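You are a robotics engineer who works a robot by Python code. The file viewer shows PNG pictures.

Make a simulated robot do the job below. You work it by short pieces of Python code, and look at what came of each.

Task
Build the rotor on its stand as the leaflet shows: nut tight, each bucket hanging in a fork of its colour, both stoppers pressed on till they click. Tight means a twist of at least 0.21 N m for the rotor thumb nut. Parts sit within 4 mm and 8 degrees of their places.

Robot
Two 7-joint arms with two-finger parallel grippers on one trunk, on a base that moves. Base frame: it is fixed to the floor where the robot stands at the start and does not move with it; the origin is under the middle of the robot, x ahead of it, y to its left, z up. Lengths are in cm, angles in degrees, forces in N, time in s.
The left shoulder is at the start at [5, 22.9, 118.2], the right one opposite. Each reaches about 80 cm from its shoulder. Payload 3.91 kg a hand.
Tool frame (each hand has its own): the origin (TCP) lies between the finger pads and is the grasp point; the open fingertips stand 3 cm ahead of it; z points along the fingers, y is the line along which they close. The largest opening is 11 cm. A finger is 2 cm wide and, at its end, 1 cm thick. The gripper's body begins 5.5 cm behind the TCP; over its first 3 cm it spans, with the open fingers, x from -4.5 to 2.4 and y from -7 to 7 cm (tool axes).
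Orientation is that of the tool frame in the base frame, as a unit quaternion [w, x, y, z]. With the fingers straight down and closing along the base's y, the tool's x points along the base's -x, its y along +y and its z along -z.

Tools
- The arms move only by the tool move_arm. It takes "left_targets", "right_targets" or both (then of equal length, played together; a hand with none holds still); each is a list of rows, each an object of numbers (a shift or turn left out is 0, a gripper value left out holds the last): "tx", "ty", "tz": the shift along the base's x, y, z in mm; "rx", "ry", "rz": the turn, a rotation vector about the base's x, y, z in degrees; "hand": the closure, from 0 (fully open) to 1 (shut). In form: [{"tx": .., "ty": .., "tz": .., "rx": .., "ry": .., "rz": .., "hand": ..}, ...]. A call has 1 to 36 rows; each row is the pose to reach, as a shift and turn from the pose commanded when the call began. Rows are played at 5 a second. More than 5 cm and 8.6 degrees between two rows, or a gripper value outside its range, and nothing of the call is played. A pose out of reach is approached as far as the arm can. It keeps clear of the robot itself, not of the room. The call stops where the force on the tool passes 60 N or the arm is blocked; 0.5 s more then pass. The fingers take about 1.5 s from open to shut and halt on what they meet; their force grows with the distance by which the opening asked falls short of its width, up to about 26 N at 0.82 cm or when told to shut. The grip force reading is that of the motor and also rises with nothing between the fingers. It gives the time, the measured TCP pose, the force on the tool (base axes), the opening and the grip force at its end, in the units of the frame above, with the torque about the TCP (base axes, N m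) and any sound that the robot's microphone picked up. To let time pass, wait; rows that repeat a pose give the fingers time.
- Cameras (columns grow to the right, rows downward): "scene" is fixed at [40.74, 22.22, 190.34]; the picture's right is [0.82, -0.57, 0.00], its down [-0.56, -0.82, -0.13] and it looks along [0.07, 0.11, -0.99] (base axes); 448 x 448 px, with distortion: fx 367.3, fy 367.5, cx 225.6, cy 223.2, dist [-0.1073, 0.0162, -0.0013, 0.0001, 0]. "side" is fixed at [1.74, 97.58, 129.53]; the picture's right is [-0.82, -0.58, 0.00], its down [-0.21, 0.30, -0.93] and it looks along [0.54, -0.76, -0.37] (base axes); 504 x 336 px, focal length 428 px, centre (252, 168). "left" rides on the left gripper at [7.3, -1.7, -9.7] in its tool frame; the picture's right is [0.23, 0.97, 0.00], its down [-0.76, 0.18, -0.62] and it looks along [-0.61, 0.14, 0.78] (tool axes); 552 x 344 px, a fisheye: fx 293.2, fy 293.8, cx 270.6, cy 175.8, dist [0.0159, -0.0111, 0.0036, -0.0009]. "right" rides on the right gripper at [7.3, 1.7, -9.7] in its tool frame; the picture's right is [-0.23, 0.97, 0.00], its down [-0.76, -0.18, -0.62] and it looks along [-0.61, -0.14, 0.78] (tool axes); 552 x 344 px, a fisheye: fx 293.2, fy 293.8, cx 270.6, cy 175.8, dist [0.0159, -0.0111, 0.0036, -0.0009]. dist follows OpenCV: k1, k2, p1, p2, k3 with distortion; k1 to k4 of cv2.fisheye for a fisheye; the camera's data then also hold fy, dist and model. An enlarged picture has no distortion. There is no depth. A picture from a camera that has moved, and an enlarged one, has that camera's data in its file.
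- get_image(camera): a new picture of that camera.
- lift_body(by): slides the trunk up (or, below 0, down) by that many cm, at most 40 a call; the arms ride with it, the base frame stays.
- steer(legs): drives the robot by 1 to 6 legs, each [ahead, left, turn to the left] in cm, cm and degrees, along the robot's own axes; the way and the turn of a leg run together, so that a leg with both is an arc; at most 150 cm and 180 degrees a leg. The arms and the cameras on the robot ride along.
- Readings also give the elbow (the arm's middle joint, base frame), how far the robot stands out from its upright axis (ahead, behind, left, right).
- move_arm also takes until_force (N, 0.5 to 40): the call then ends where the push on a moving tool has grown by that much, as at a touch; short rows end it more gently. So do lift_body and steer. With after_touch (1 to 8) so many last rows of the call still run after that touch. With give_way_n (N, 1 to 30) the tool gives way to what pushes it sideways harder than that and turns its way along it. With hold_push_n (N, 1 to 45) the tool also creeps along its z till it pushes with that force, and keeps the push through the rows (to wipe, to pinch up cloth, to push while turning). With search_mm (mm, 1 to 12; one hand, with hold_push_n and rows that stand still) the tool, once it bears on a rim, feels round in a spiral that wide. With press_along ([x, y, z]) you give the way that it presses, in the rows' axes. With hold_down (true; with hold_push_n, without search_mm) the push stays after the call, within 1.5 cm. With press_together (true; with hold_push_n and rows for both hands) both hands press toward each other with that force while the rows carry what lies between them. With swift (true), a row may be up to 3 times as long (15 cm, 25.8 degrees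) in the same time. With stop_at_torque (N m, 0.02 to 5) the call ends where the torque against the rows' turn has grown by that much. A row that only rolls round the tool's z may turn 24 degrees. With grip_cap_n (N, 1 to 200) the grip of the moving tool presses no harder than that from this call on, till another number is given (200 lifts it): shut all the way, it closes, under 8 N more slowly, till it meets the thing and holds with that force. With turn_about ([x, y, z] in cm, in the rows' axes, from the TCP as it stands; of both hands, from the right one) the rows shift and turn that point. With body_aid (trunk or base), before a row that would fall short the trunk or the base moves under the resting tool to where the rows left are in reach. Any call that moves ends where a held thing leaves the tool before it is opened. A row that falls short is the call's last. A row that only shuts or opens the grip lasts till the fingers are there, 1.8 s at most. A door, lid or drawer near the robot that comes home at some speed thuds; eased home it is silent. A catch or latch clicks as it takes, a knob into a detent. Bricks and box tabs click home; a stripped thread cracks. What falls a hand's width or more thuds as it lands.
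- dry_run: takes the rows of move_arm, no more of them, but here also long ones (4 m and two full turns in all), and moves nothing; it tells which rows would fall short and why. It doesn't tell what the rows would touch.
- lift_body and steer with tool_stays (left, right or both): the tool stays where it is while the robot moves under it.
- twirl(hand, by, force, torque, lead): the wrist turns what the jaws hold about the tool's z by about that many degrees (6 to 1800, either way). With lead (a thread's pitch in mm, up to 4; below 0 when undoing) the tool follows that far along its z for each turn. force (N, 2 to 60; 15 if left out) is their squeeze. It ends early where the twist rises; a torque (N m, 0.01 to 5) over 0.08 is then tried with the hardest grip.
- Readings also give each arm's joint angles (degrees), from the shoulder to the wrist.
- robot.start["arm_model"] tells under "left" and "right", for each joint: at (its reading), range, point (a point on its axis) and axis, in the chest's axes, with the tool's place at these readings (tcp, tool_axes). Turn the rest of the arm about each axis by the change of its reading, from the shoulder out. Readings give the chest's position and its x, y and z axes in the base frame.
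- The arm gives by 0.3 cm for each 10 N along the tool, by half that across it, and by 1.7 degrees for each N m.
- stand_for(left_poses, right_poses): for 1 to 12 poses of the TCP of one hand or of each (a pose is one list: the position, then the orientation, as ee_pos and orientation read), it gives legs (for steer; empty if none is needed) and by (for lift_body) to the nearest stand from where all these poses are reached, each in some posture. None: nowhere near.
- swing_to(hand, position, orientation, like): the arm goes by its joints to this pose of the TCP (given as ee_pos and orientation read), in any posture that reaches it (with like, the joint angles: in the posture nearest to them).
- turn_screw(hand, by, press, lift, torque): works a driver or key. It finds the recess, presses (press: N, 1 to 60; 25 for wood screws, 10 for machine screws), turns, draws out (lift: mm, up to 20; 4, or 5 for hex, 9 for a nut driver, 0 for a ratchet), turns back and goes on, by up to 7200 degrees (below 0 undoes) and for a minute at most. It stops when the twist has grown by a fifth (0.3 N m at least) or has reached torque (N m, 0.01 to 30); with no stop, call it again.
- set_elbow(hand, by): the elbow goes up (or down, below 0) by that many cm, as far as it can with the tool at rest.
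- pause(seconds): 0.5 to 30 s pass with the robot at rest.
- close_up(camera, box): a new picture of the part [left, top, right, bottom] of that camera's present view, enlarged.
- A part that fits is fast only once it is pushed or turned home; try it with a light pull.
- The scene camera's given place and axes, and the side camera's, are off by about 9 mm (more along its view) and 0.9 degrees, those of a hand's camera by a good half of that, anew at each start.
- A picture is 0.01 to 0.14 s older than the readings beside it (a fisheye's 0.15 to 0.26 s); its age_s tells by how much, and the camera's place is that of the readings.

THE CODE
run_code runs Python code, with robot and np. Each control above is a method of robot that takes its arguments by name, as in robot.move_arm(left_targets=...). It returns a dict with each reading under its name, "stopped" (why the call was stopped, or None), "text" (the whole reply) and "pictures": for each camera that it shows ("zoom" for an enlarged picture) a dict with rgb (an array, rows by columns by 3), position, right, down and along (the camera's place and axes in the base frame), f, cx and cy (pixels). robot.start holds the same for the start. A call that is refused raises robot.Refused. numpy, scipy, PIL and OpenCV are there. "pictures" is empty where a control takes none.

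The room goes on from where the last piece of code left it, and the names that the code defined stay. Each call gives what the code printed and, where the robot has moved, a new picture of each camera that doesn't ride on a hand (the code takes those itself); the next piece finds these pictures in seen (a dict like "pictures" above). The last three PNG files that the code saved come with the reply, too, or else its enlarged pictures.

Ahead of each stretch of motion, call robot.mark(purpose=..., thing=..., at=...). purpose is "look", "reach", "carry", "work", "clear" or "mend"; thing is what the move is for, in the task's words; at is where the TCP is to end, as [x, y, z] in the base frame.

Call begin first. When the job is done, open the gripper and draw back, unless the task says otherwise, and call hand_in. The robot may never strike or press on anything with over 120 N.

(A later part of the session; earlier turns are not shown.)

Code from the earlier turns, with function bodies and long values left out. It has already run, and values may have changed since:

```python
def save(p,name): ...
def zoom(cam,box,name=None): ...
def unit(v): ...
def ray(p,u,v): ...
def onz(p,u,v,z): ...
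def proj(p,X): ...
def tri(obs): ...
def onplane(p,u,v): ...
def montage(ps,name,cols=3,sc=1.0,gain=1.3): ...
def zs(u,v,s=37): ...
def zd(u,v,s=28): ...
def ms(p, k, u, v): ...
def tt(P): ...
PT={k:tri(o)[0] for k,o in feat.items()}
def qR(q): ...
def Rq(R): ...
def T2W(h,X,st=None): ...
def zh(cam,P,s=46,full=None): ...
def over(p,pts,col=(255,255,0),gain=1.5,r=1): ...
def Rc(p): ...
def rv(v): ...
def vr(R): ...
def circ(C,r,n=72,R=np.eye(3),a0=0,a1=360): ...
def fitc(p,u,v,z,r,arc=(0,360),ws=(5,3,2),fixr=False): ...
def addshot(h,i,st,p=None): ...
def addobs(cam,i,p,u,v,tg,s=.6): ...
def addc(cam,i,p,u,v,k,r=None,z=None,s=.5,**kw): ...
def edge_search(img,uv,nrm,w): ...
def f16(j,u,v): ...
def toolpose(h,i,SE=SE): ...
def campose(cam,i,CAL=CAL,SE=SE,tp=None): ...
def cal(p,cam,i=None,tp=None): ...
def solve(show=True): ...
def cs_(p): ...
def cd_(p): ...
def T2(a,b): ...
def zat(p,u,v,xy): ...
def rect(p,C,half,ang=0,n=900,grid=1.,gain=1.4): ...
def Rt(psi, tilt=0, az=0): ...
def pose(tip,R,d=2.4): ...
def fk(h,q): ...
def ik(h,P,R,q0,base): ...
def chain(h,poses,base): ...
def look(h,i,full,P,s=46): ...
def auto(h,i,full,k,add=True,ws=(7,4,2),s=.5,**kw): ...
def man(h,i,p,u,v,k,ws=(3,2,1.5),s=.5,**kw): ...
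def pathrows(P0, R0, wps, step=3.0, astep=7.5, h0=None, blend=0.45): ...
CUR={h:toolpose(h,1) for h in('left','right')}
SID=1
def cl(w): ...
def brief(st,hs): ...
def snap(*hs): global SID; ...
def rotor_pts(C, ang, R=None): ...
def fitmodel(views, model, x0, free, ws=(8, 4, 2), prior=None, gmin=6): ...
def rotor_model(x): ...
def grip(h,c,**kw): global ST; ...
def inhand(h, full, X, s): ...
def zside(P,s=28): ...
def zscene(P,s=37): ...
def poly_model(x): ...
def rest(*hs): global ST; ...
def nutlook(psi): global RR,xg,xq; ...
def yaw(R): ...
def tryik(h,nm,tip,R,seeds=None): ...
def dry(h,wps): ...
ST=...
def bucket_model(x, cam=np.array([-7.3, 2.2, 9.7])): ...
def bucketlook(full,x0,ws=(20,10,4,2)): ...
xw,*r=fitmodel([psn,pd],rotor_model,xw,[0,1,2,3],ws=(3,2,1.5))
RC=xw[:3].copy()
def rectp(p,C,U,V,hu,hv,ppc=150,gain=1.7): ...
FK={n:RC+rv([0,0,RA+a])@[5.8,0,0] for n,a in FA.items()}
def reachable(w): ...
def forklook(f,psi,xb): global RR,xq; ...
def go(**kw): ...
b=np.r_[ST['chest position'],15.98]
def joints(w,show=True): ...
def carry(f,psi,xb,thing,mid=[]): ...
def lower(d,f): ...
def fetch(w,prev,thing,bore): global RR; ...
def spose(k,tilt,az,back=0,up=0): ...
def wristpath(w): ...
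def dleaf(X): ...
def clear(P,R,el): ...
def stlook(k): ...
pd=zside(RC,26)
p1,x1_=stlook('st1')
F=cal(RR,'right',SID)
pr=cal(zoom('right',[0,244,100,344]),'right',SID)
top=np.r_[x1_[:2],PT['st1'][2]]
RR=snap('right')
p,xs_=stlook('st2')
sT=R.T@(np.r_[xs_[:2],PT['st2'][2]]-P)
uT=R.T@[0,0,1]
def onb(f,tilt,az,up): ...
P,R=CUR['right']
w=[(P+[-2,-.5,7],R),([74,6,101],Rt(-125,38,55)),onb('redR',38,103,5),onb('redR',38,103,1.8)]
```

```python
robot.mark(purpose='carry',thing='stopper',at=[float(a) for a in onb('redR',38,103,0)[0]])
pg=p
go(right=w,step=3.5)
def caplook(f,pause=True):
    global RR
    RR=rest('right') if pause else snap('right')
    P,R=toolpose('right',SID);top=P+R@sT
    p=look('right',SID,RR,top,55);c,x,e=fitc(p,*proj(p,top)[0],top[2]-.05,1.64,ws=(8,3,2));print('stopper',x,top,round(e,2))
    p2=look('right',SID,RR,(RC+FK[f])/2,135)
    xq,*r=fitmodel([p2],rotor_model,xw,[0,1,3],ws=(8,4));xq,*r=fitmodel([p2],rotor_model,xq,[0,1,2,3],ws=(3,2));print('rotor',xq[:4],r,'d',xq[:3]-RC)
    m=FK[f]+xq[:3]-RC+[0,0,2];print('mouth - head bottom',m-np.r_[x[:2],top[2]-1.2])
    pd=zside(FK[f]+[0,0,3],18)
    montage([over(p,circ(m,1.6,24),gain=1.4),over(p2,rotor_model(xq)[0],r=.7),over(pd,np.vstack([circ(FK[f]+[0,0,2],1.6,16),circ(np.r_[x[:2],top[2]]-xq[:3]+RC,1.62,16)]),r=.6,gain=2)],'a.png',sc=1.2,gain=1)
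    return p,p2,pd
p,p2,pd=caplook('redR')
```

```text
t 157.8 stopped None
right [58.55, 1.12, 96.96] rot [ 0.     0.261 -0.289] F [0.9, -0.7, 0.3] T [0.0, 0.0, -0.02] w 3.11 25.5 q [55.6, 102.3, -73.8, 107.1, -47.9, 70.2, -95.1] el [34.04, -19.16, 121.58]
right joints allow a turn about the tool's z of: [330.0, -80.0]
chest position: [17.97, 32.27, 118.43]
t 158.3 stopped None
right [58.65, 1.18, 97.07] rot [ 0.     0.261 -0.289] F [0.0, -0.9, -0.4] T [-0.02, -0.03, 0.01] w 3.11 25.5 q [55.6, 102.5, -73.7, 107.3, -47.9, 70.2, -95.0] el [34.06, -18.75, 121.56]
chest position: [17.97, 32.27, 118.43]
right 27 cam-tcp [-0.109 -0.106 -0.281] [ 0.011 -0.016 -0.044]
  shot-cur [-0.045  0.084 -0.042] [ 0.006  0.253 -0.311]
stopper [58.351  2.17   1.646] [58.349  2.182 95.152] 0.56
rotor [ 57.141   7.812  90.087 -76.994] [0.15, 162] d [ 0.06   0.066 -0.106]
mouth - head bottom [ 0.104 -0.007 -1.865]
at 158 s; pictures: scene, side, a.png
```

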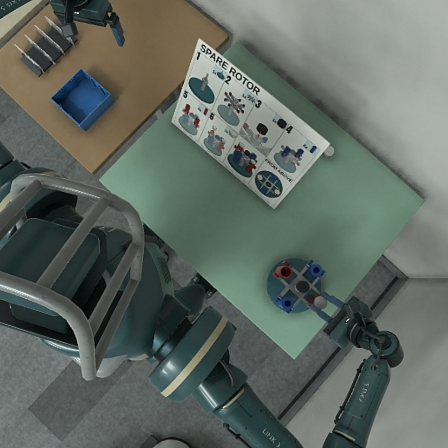

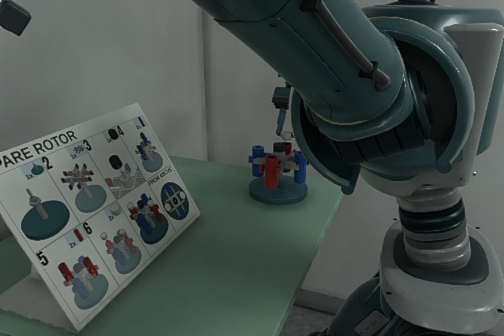

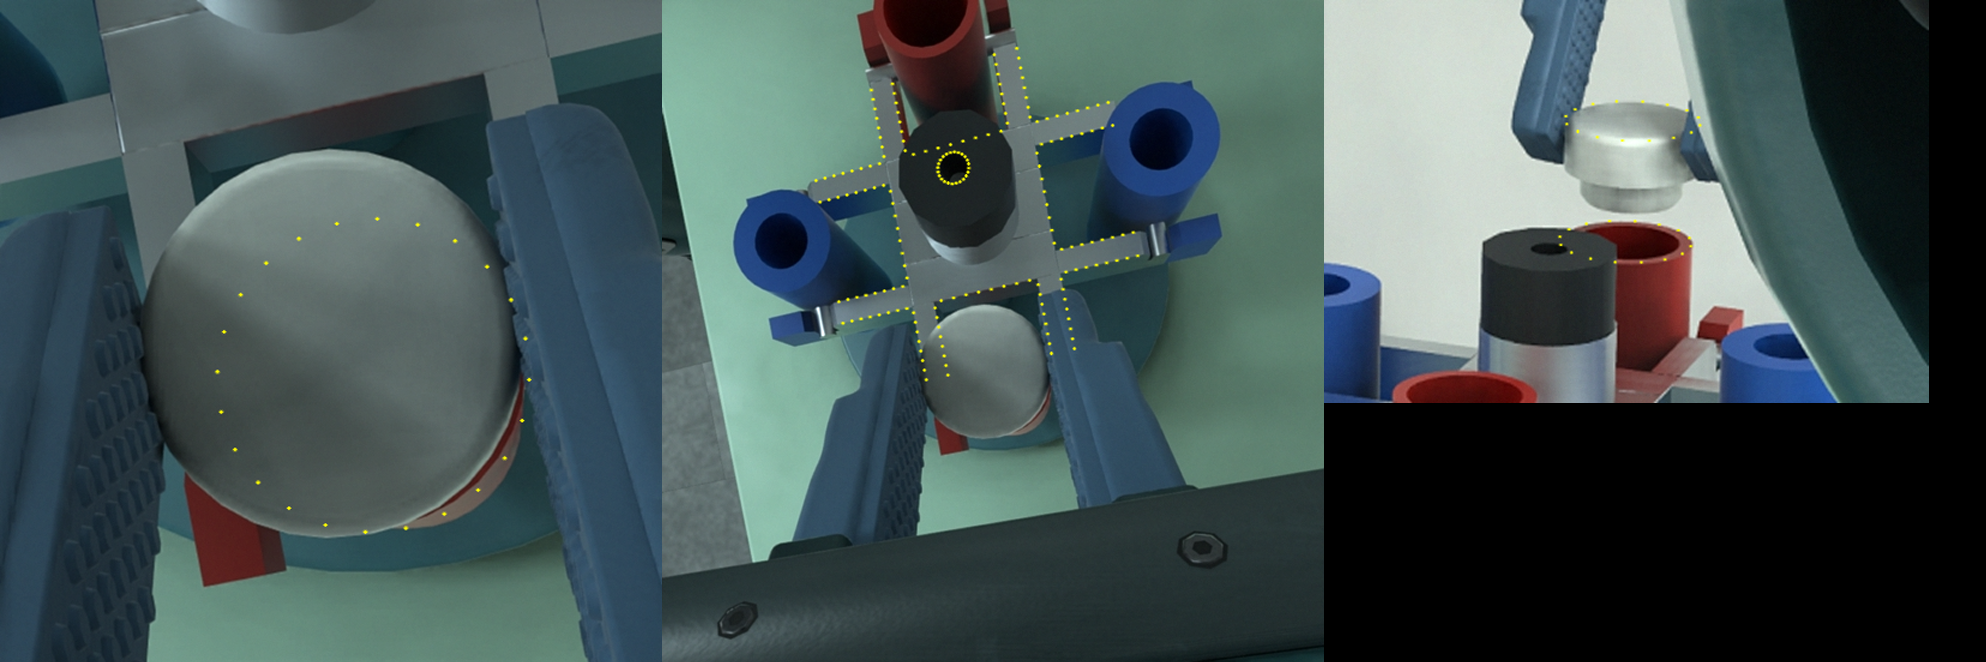

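```python
psn=zscene(FK['redR']+[0,0,2],24);pd=zside(FK['redR']+[0,0,3],14)
P,R=toolpose('right',SID);top=P+R@sT+[-.06,-.066,.106];m=FK['redR']+[0,0,2]
def mouth_model(x): return np.vstack([circ(x[:3],1.28,72),circ(x[:3],1.6,72)]),np.vstack([circ([0,0,0],1,72,a0=90,a1=450)]*2)
m1,*r=fitmodel([psn,pd],mouth_model,m+[-.08,.05,0],[0,1,2],ws=(4,3,2));print('mouth',m1,m1-m,r)
def cap_model(x): return np.vstack([circ(x[:3]-[0,0,.08],x[3],72),circ(x[:3]-[0,0,1.2],x[3],72)]),np.vstack([circ([0,0,0],1,72,a0=90,a1=450)]*2)
c1,*r=fitmodel([psn,pd],cap_model,np.r_[top,1.63],[0,1,2,3],ws=(4,3,2));print('cap',c1,c1[:3]-top,r);print('mouth-cap',m1-c1[:3])
montage([over(psn,np.vstack([mouth_model(m1)[0][::3],cap_model(c1)[0][:72:3]]),r=.5,gain=1.3),over(pd,np.vstack([mouth_model(m1)[0][::3],cap_model(c1)[0][::3],circ(c1[:3]-[0,0,1.8],1.22,24)]),r=.5,gain=1.6)],'a.png',cols=2,sc=1.8,gain=1)
```

```text
mouth [58.333  2.134 92.183] [-0.063  0.038 -0.011] [0.2, 163]
cap [58.263  2.138 95.303  1.635] [-0.026  0.022  0.045] [0.38, 177]
mouth-cap [ 0.071 -0.004 -3.121]
at 158 s; pictures: a.png
```

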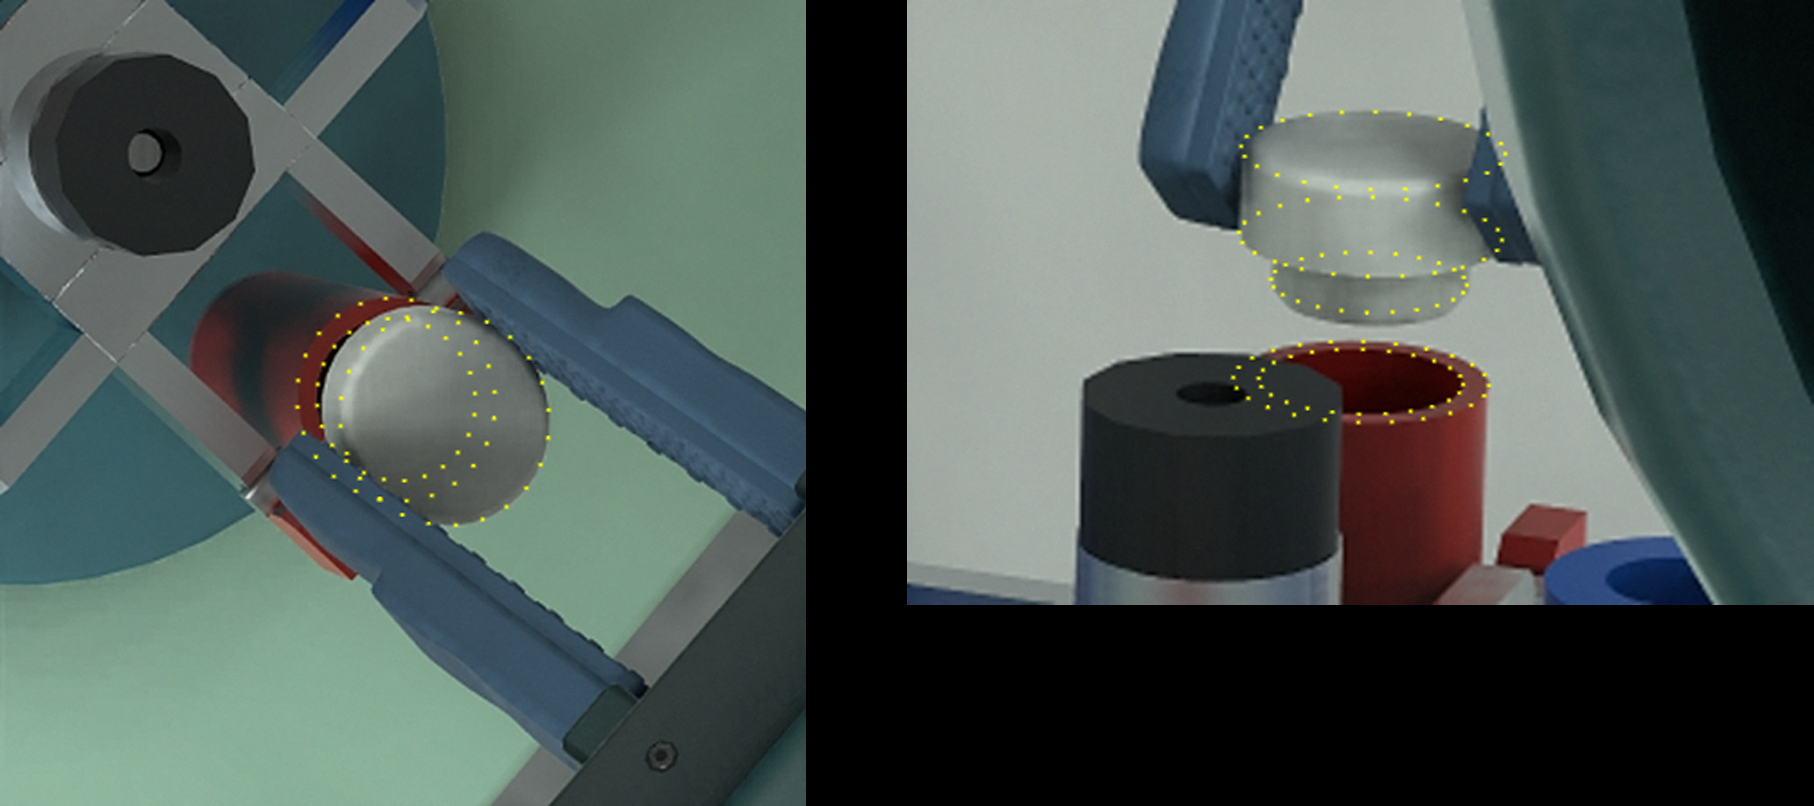

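```python
P,R=CUR['right'];Pc=P.copy()
robot.mark(purpose='work',thing='stopper',at=[float(a) for a in P+[.07,0,-1.95]])
go(right=[(P+[.07,0,-.8],R),(P+[.07,0,-2.1],R)],step=.3,until_force=8)
def capcheck(f,m1):
    psn=zscene(FK[f]+[0,0,2],24);pd=zside(FK[f]+[0,0,2],14)
    top=np.array(ST['right_ee_pos'])+qR(ST['right_orientation'])@sT
    c1,*r=fitmodel([psn,pd],cap_model,np.r_[m1[:2],top[2],1.635],[0,1,2],ws=(6,3,2));print('cap-mouth',c1[:3]-m1,r)
    montage([psn,pd],'a.png',cols=2,sc=1.8,gain=1.5)
capcheck('redR',m1)
```

```text
t 160.3 stopped None
right [58.66, 1.02, 95.21] rot [ 0.34   0.454 -0.231] F [-1.2, 0.1, 7.9] T [0.02, 0.17, 0.03] w 3.11 26.2 q [54.3, 101.0, -75.4, 106.0, -48.0, 68.0, -96.8] el [34.69, -18.88, 121.19]
right joints allow a turn about the tool's z of: [330.0, -70.0]
chest position: [17.92, 32.3, 118.44]
cap-mouth [0.05  0.04  1.338] [0.43, 173]
at 160 s; pictures: scene, side, a.png
```

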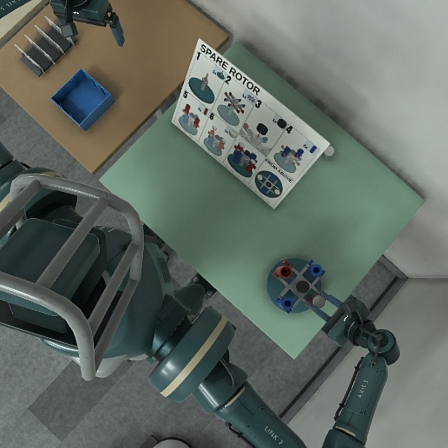

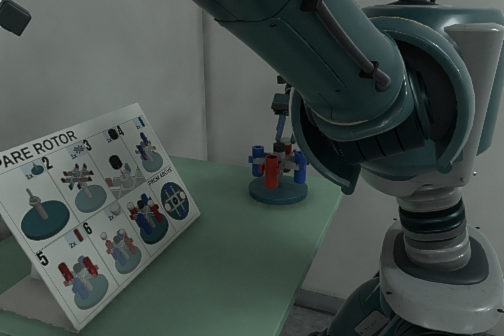

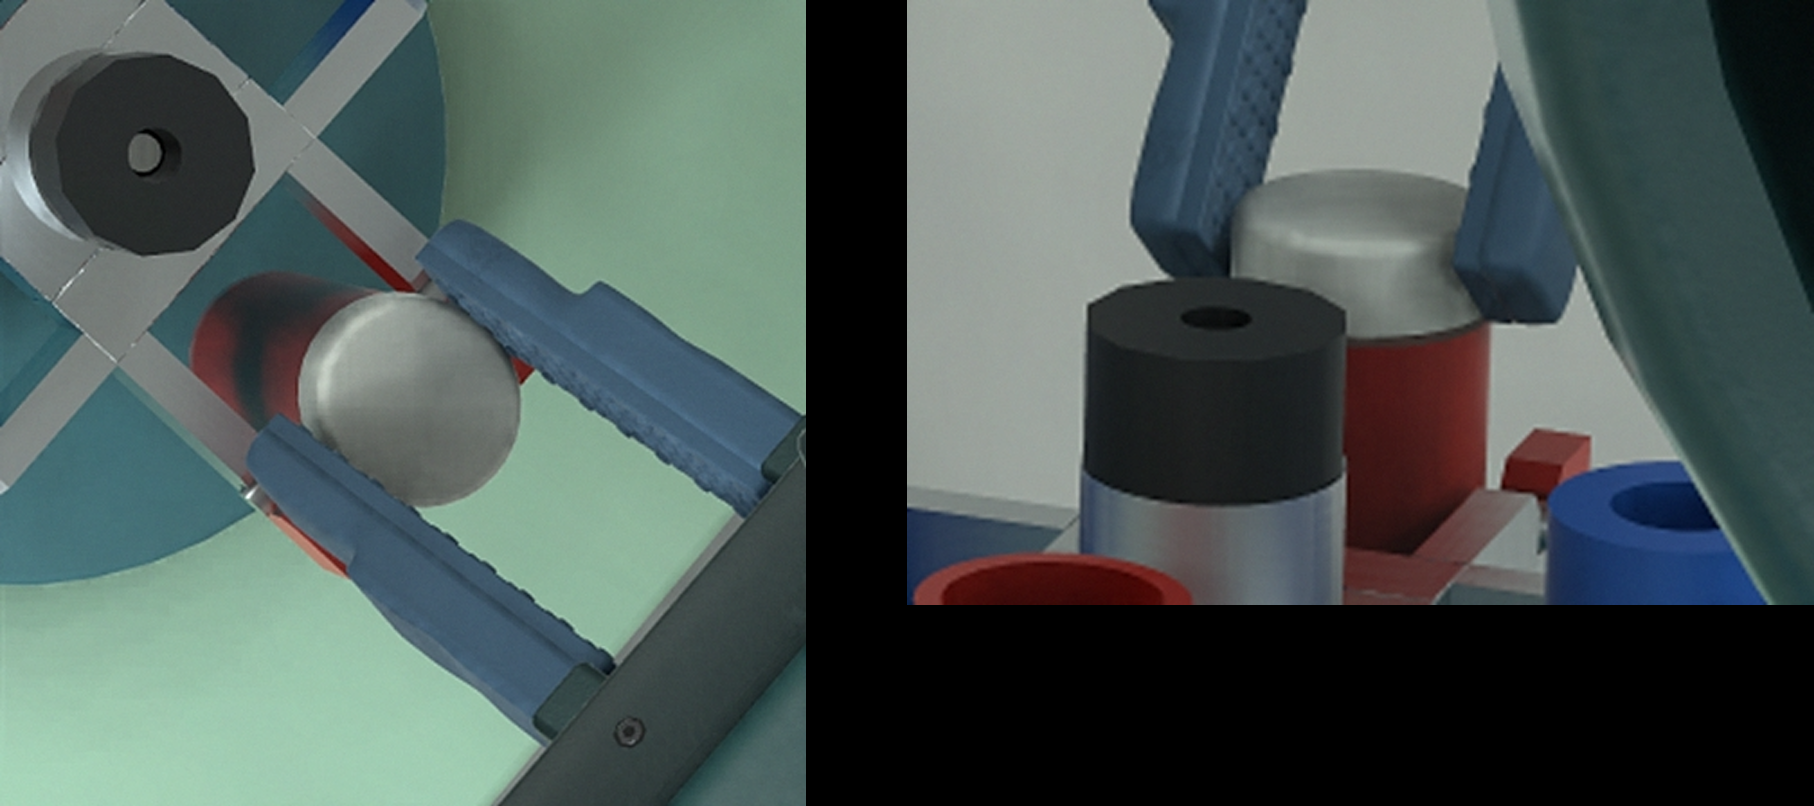

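```python
P,R=CUR['right']
go(right=[(P+[-.06,.05,-.5],R)],step=.12,until_force=20)
capcheck('redR',m1)
```

```text
t 161.8 stopped None
right [58.61, 1.19, 95.18] rot [ 0.498  0.653 -0.252] F [-1.4, -0.2, 19.2] T [0.12, 0.38, -0.02] w 3.11 26.2 q [54.2, 100.7, -75.5, 105.7, -47.6, 68.1, -97.0] el [34.93, -18.4, 121.02]
right joints allow a turn about the tool's z of: [330.0, -70.0]
chest position: [17.91, 32.32, 118.32]
cap-mouth [0.029 0.152 1.288] [0.44, 169]
at 162 s; pictures: scene, side, a.png
```

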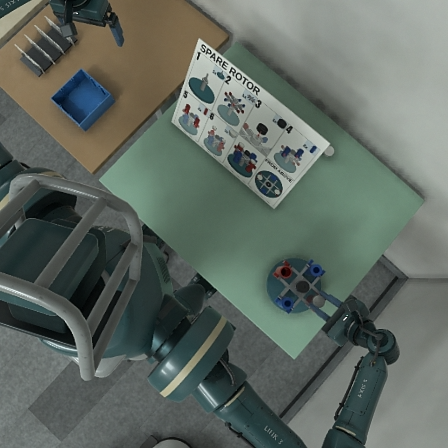

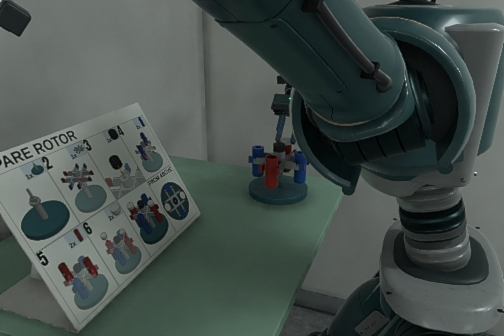

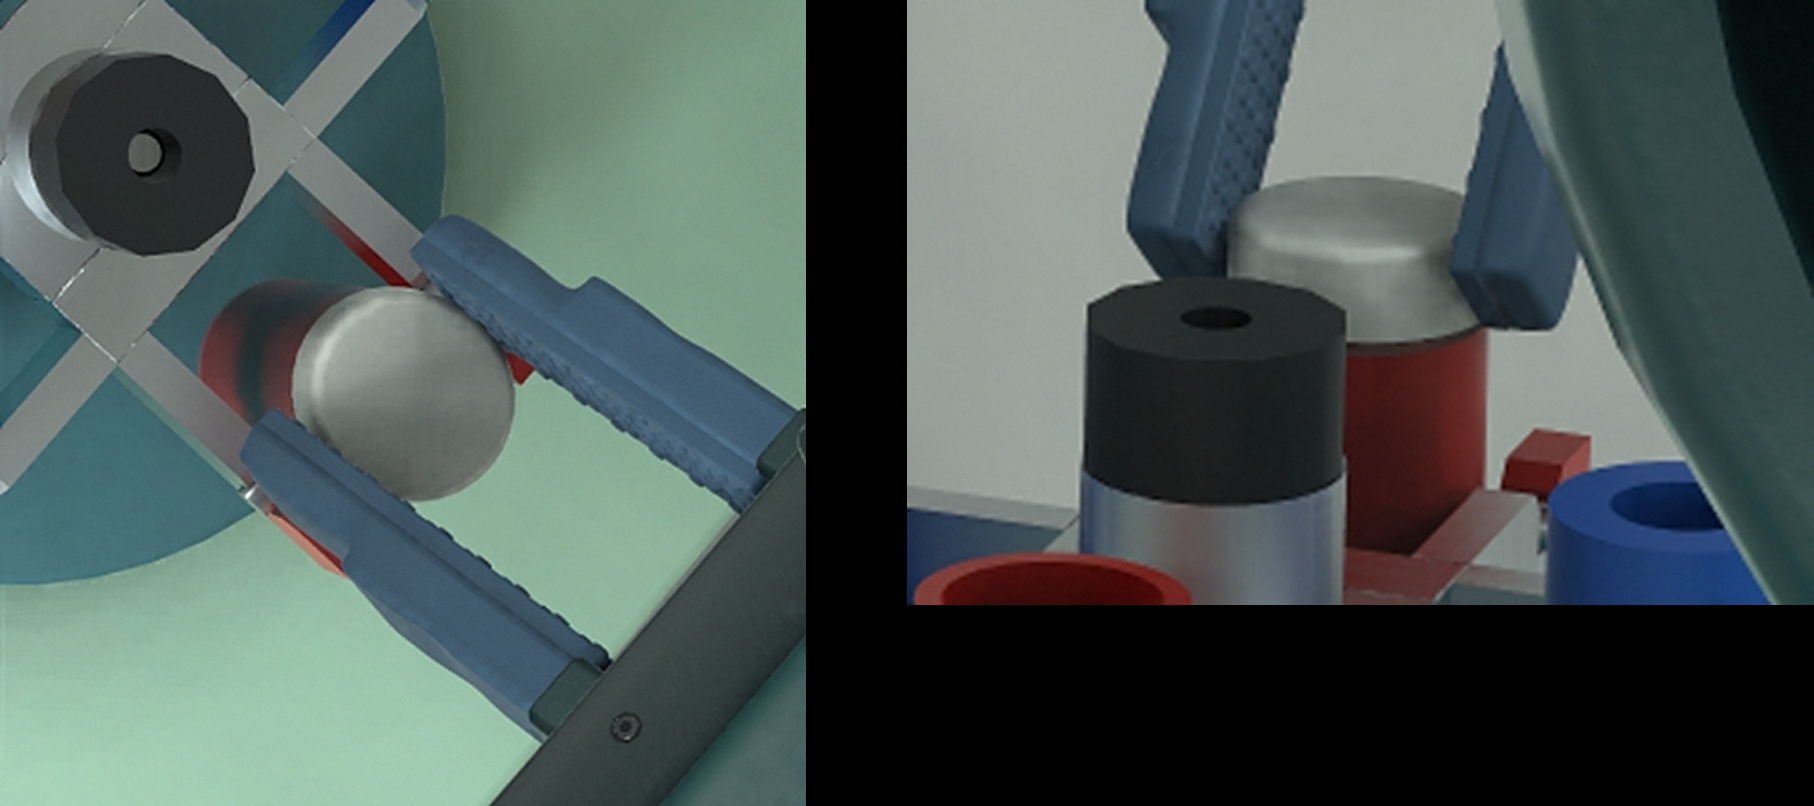

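```python
P,R=CUR['right']
go(right=[(P+[0,-.17,-.05],R),(P+[-.02,-.21,-.35],R)],step=.12)
print([k for k in ST if not k.startswith(('left_','right_'))])
capcheck('redR',m1)
```

```text
t 163.4 stopped None
right [58.72, 0.96, 95.12] rot [ 0.843  0.564 -0.384] F [-1.2, -1.3, 26.9] T [0.18, 0.49, 0.0] w 3.11 26.4 q [54.1, 100.7, -75.6, 104.8, -47.1, 68.5, -97.9] el [34.93, -18.4, 121.02]
right joints allow a turn about the tool's z of: [340.0, -70.0]
chest position: [17.86, 32.35, 118.32]
['stopped', 'text', 'time_s', "right joints allow a turn about the tool's z of", 'trunk travel left (down, up)', 'robot x, y, heading', 'stands out', 'chest position', 'chest axes', 'pictures']
cap-mouth [-0.077  0.095  1.377] [0.55, 135]
at 163 s; pictures: scene, side, a.png
```

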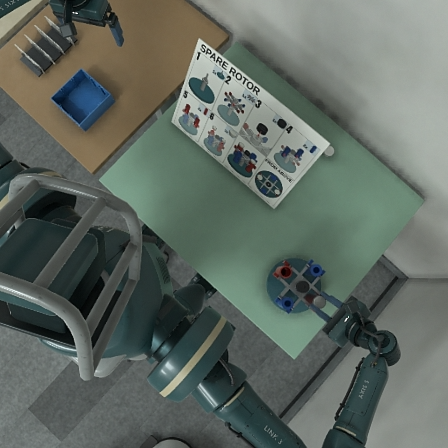

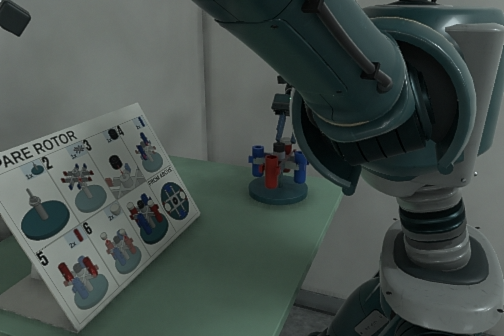

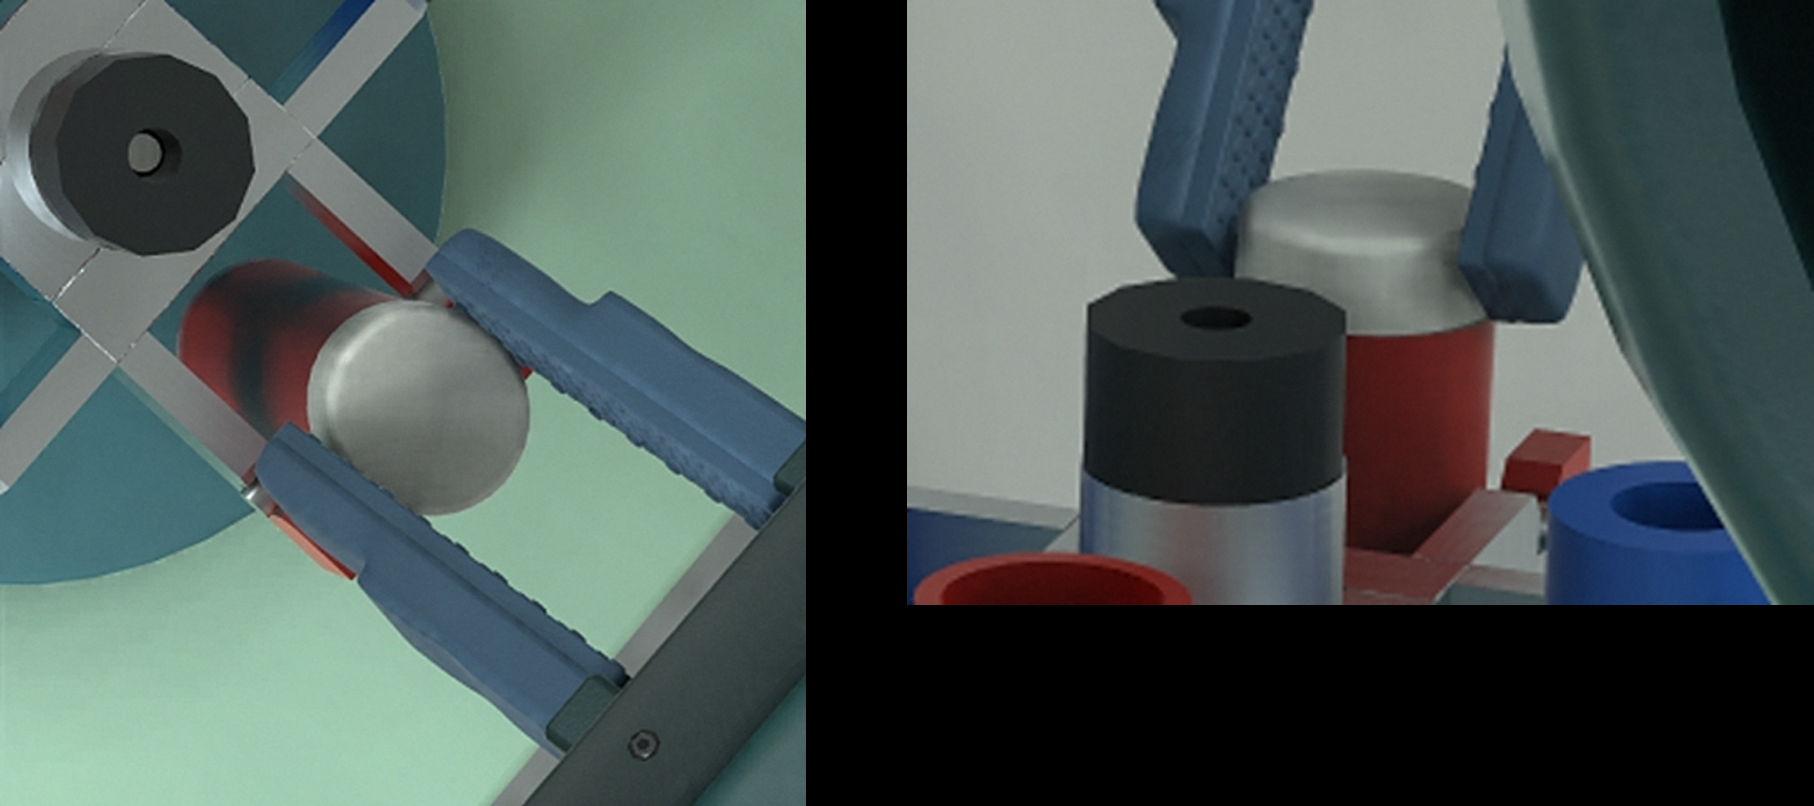

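```python
print(ST['text'])
pd=zside(FK['redR']+[0,0,2.3],9);RR=snap('right');P,R=toolpose('right',SID)
print('corners',[P+R@[-1,s*1.555,3]-m1 for s in(-1,1)])
p=look('right',SID,RR,P+R@sT,60)
montage([over(pd,[P+R@[-1,s*1.555,3] for s in(-1,1)],gain=1.8),p],'a.png',cols=2,sc=1.6,gain=1.1)
```

```text
time_s: 163.4
left_ee_pos: [47.5, 83.67, 115.99]
left_orientation: [0.002, -0.349, 0.937, -0.001]
left_force: [-0.2, 0.2, 0.4]
left_torque: [-0.01, -0.03, 0.02]
left_grip_width: 10.99
left_finger_force: 0.1
left_joint angles: [-22.6, 123.6, 27.6, 92.4, -59.2, 89.6, -138.2]
left_elbow: [17.83, 82.11, 133.89]
right_ee_pos: [58.72, 0.96, 95.12]
right_orientation: [-0.262, 0.59, 0.735, 0.206]
right_force: [-1.2, -1.3, 26.9]
right_torque: [0.18, 0.49, 0.0]
right_grip_width: 3.11
right_finger_force: 26.4
right_joint angles: [54.1, 100.7, -75.6, 104.8, -47.1, 68.5, -97.9]
right_elbow: [34.93, -18.4, 121.02]
right joints allow a turn about the tool's z of: [340.0, -70.0]
trunk travel left (down, up): [-40.2, 10.1]
robot x, y, heading: [17.78, 32.07, 15.8]
stands out: [47.4, 29.5, 55.3, 59.7]
chest position: [17.86, 32.35, 118.32]
chest axes: [[0.9614, 0.2753, 0.0015], [-0.2752, 0.9614, -0.0018], [-0.002, 0.0013, 1.0]]
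right 28 cam-tcp [ 0.022 -0.069 -0.013] [-0.153 -0.035 -0.065]
  shot-cur [0.1   0.043 1.092] [ 0.767  0.547 -0.417]
corners [array([-1.379, -0.474, -0.022]), array([ 1.656,  0.204, -0.042])]
at 163 s; pictures: a.png
```

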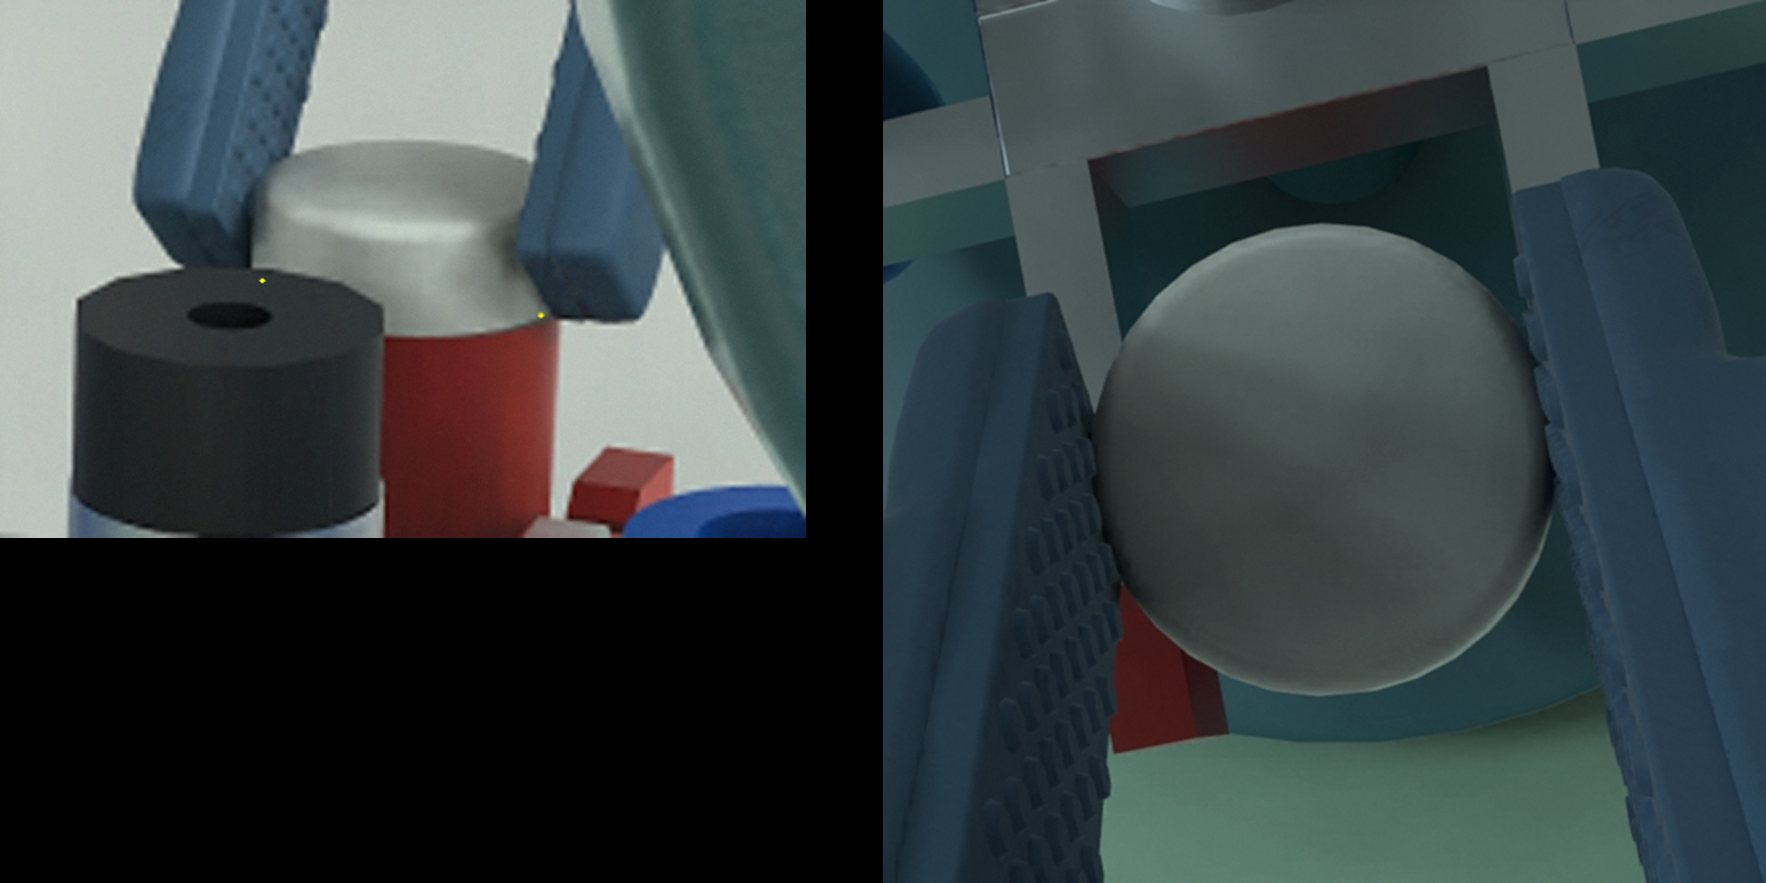

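```python
KN=('ee_pos','orientation','force','torque','grip_width','finger_force','joint angles','elbow')
def brief(st,hs):
    print('t',st['time_s'],'stopped',st['stopped'])
    for h in hs: print(h,st[h+'_ee_pos'],'rot',vr(qR(st[h+'_orientation'])@CUR[h][1].T),'F',st[h+'_force'],'T',st[h+'_torque'],'w',st[h+'_grip_width'],st[h+'_finger_force'],'q',st[h+'_joint angles'],'el',st[h+'_elbow'])
    for l in st['text'].split('\n'):
        if not l.startswith(tuple(h+'_'+k+':' for h in('left','right') for k in KN)+('time_s','trunk travel','stands out','chest ','robot x','right joints allow','left_mean')): print('  >',l)
P,R=CUR['right'];over1=np.r_[m1[:2],m1[2]+1.3+3]
robot.mark(purpose='clear',thing='stopper',at=[float(a) for a in P+[0,0,3.5]])
go(right=[(P+[.06,.14,1.05],R)],step=.8)
grip('right',cl(4.2))
robot.mark(purpose='reach',thing='stopper',at=[float(a) for a in over1])
P,R=CUR['right']
go(right=[(P+[0,0,3],R,cl(4.2)),(over1+[0,0,1.8],Rt(-77,8,103),1.),(over1+[0,0,1],Rt(-77),1.)],step=1.6)
capcheck('redR',m1)
```

```text
t 164.3 stopped None
right [58.63, 1.05, 95.26] rot [ 0.17   0.126 -0.347] F [1.2, 0.6, 2.6] T [0.01, 0.08, -0.04] w 3.11 26.3 q [54.1, 101.2, -75.2, 106.3, -48.0, 67.9, -96.8] el [34.6, -18.83, 121.07]
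t 165.0 stopped None
right [58.67, 1.06, 95.18] rot [0.194 0.15  0.094] F [0.3, 0.7, 0.2] T [-0.03, 0.0, 0.01] w 4.24 0.0 q [54.0, 100.9, -75.2, 106.0, -48.1, 68.0, -97.2] el [34.64, -18.64, 121.01]
  > right_mean force: [0.39, 0.06, 1.08]
t 167.2 stopped None
right [58.31, 2.18, 97.72] rot [ 0.179 -0.143  0.074] F [-0.4, 0.9, 0.6] T [0.02, 0.02, -0.01] w 0.01 20.1 q [51.3, 97.0, -57.4, 127.2, -90.1, 82.4, -55.5] el [36.53, -18.26, 120.37]
cap-mouth [-0.006  0.174  3.545] [0.61, 84]
at 167 s; pictures: scene, side, a.png
```

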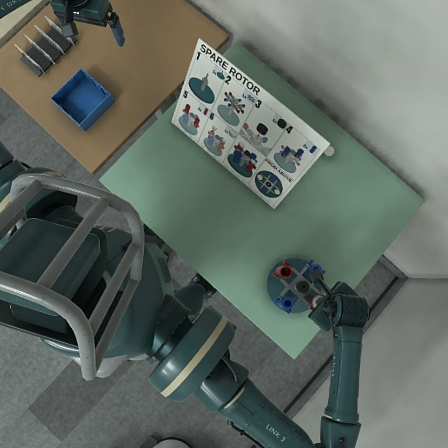

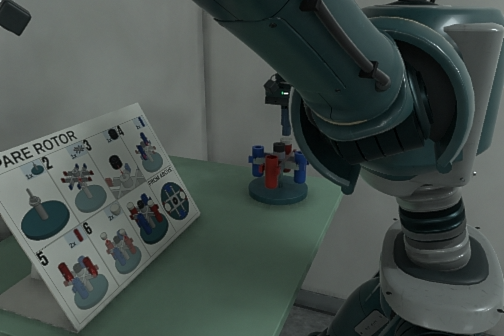

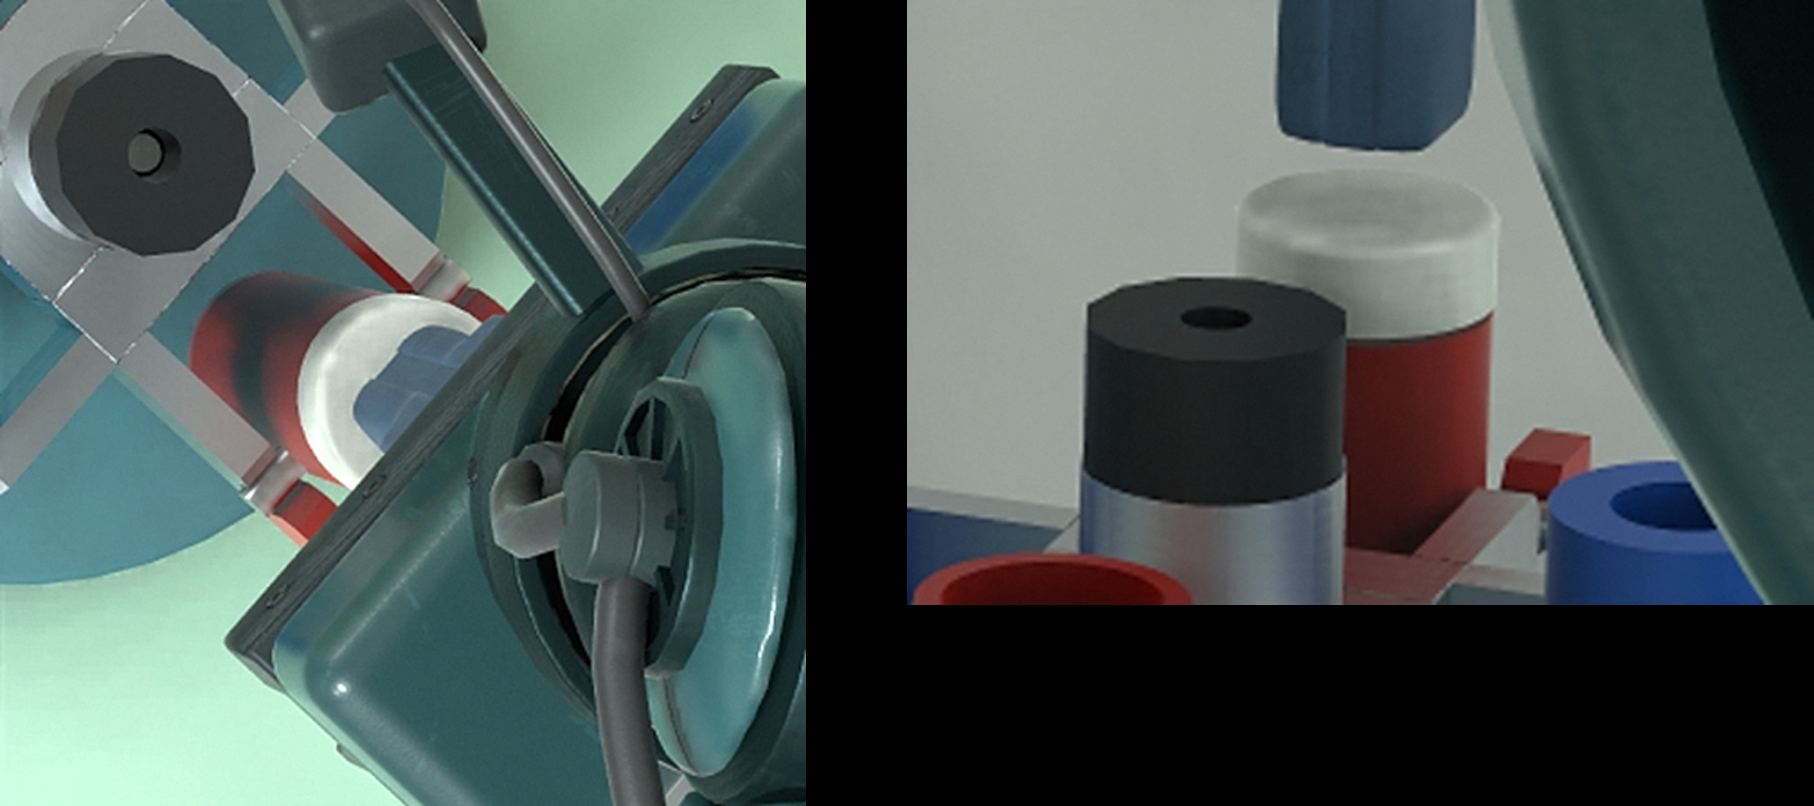

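```python
P,R=CUR['right']
robot.mark(purpose='work',thing='stopper',at=[float(a) for a in over1-[0,0,.1]])
go(right=[(P+[0,-.03,-2.1],R)],step=.25,until_force=24)
montage([zscene(FK['redR']+[0,0,2],24),zside(FK['redR']+[0,0,2],14)],'a.png',cols=2,sc=1.8,gain=1.5)
```

```text
t 170.2 stopped stopped in row 11 (right hand): the force on the tool changed by as much as was asked; the commanded pose now lies on the row's line, as far along as the tool got
right [58.48, 2.19, 96.51] rot [ 0.179 -0.143  0.235] F [-0.7, -0.1, 3.3] T [-0.03, 0.05, 0.0] w 0.01 20.7 q [49.9, 96.5, -58.4, 126.7, -91.5, 80.6, -55.5] el [36.82, -18.28, 120.26]
  > heard: snap
  > stopped in row 11 (right hand): the force on the tool changed by as much as was asked; the commanded pose now lies on the row's line, as far along as the tool got
at 170 s; pictures: scene, side, a.png
```

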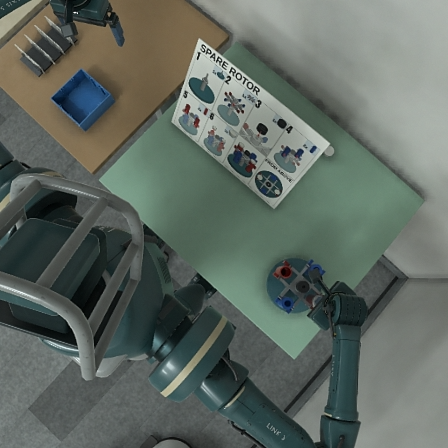

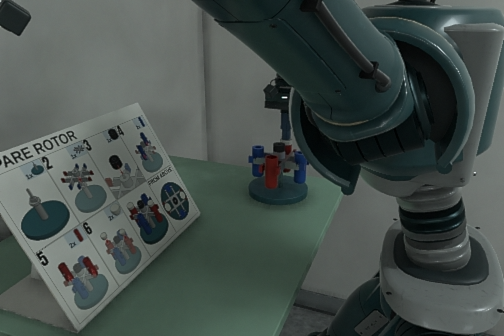

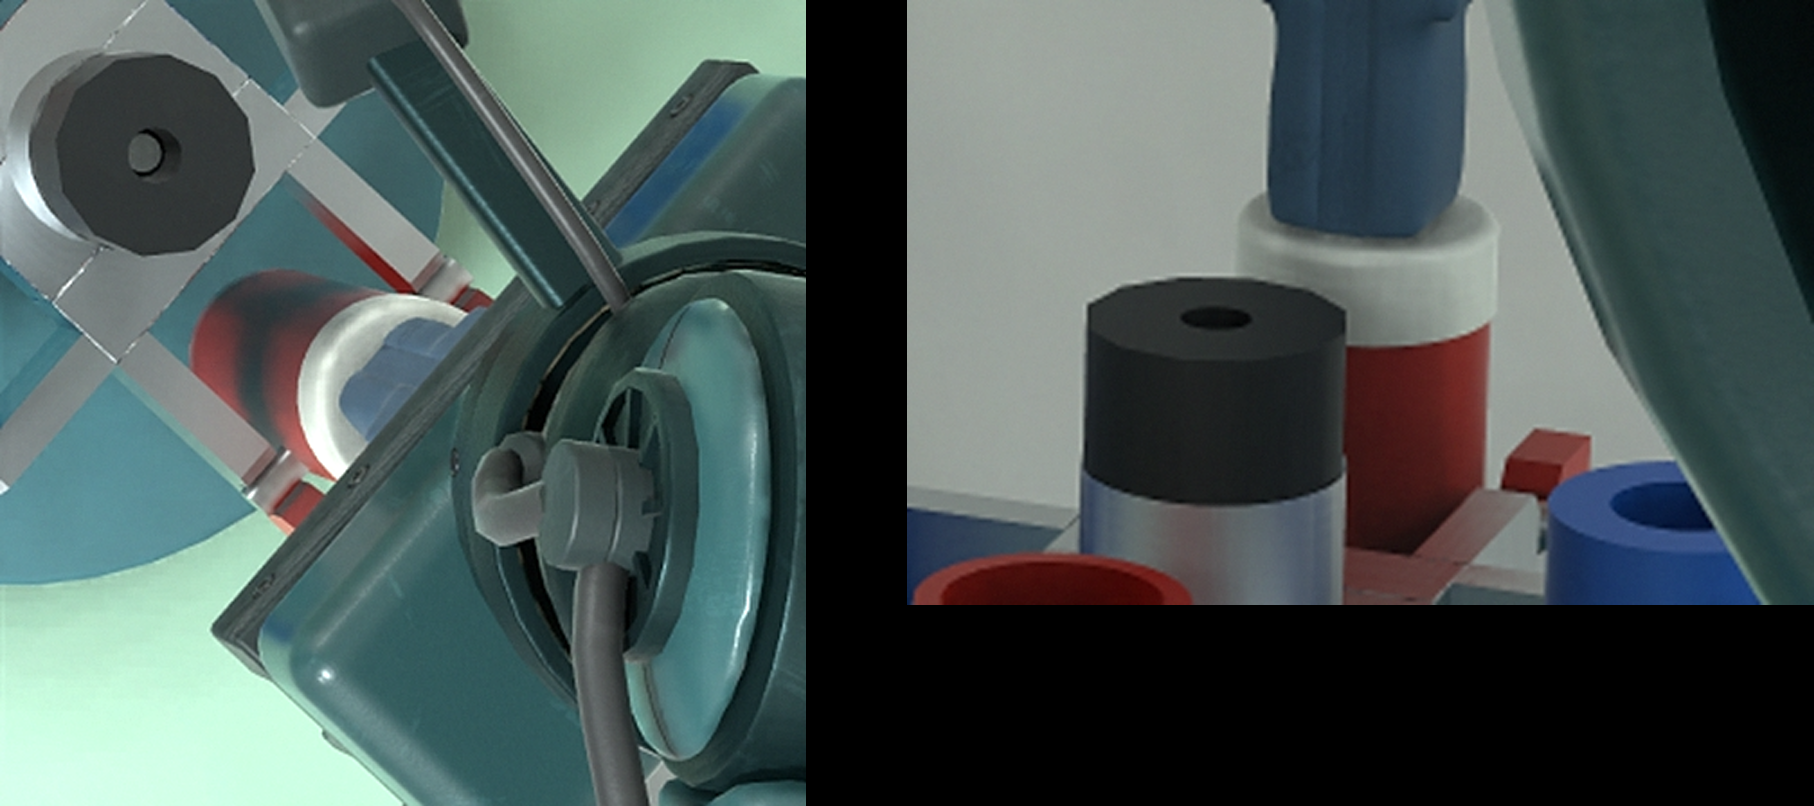

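```python
P,R=CUR['right']
for tl,az in[(38,58),(42,58),(42,68),(38,70)]:
    Pq,Rq_=spose('st1',tl,az,0,.17);q,e,el,wr=ik('right',Pq,Rq_,np.array([64,25,-68,45,-110,40,-10.]),b);print(tl,az,q.round(),round(e,2),tt(el).round(),tt(wr).round(),clear(Pq,Rq_,el))
TL,AZ=40,66;hz=rv([0,0,AZ])[:,0]
pre=spose('st1',TL,AZ,2.5,.5)
w=[(P+[0,0,3.5],R,.9),([74,10,99],Rt(-100,22,AZ),cl(5)),(pre[0]-7*hz+[0,0,3.5],pre[1]),pre]
wristpath(w+[spose('st1',TL,AZ,0,.17)]);reachable(w+[spose('st1',TL,AZ,0,.17)])
psn=zscene(FK['redL']+[0,0,2],24);pd=zside(FK['redL']+[0,0,2],14)
m2,*r=fitmodel([psn,pd],mouth_model,FK['redL']+[0,0,2],[0,1,2],ws=(4,3,2));print('mouth',m2,m2-FK['redL'],r)
montage([over(psn,mouth_model(m2)[0][::3],r=.5,gain=1.3),over(pd,mouth_model(m2)[0][::3],r=.5)],'a.png',cols=2,sc=1.2,gain=1)
```

```text
38 58 [ 62.  21. -63.  40. -97.  47. -37.] 0.0 [ 58.  -4. 105.] [86.  4. 99.] 3.7
42 58 [ 59.  23. -61.  43. -96.  44. -38.] 0.0 [ 57.  -5. 104.] [86.  3. 98.] 4.4
42 68 [ 61.  17. -54.  30. -90.  52. -61.] 0.0 [ 58.  -2. 105.] [87.  1. 98.] 6.4
38 70 [ 65.  13. -54.  22. -91.  56. -63.] 0.01 [ 59.  -0. 106.] [88.  2. 99.] 6.0
[ 57. -12.  98.] [ 52.  97. -56. 127. -89.  84. -56.] 0.0 el [ 31. -27. 120.] wr [ 57. -12. 117.] leaflet 26.6
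[ 62. -11. 100.] [ 54.  89. -53. 119. -87.  85. -51.] 0.0 el [ 35. -27. 118.] wr [ 61. -12. 119.] leaflet 24.1
[69. -9. 99.] [ 56.  79. -53. 108. -88.  81. -46.] 0.0 el [ 39. -26. 115.] wr [ 66. -13. 118.] leaflet 20.4
[75. -6. 98.] [ 56.  70. -53.  98. -90.  76. -41.] 0.0 el [ 43. -24. 113.] wr [ 71. -12. 115.] leaflet 16.4
[80. -3. 95.] [ 56.  60. -54.  89. -92.  70. -38.] 0.0 el [ 47. -21. 110.] wr [ 75. -10. 112.] leaflet 12.5
[85.  1. 92.] [ 56.  50. -55.  78. -94.  63. -38.] 0.0 el [ 50. -18. 107.] wr [ 78.  -8. 108.] leaflet 9.4
[90.  5. 89.] [ 57.  39. -55.  64. -94.  57. -40.] 0.0 el [ 53. -13. 105.] wr [ 82.  -5. 104.] leaflet 6.3
[93. 10. 86.] [ 60.  25. -56.  46. -95.  54. -47.] 0.0 el [ 57.  -6. 105.] wr [ 86.   0. 101.] leaflet 5.4
[95. 12. 84.] [ 62.  17. -55.  32. -93.  52. -55.] 0.0 el [ 58.  -2. 105.] wr [87.  2. 98.] leaflet 5.6
every row is in reach
mouth [55.745 13.367 92.191] [-0.022 -0.028  1.997] [0.26, 283]
at 170 s; pictures: scene, side, a.png
```

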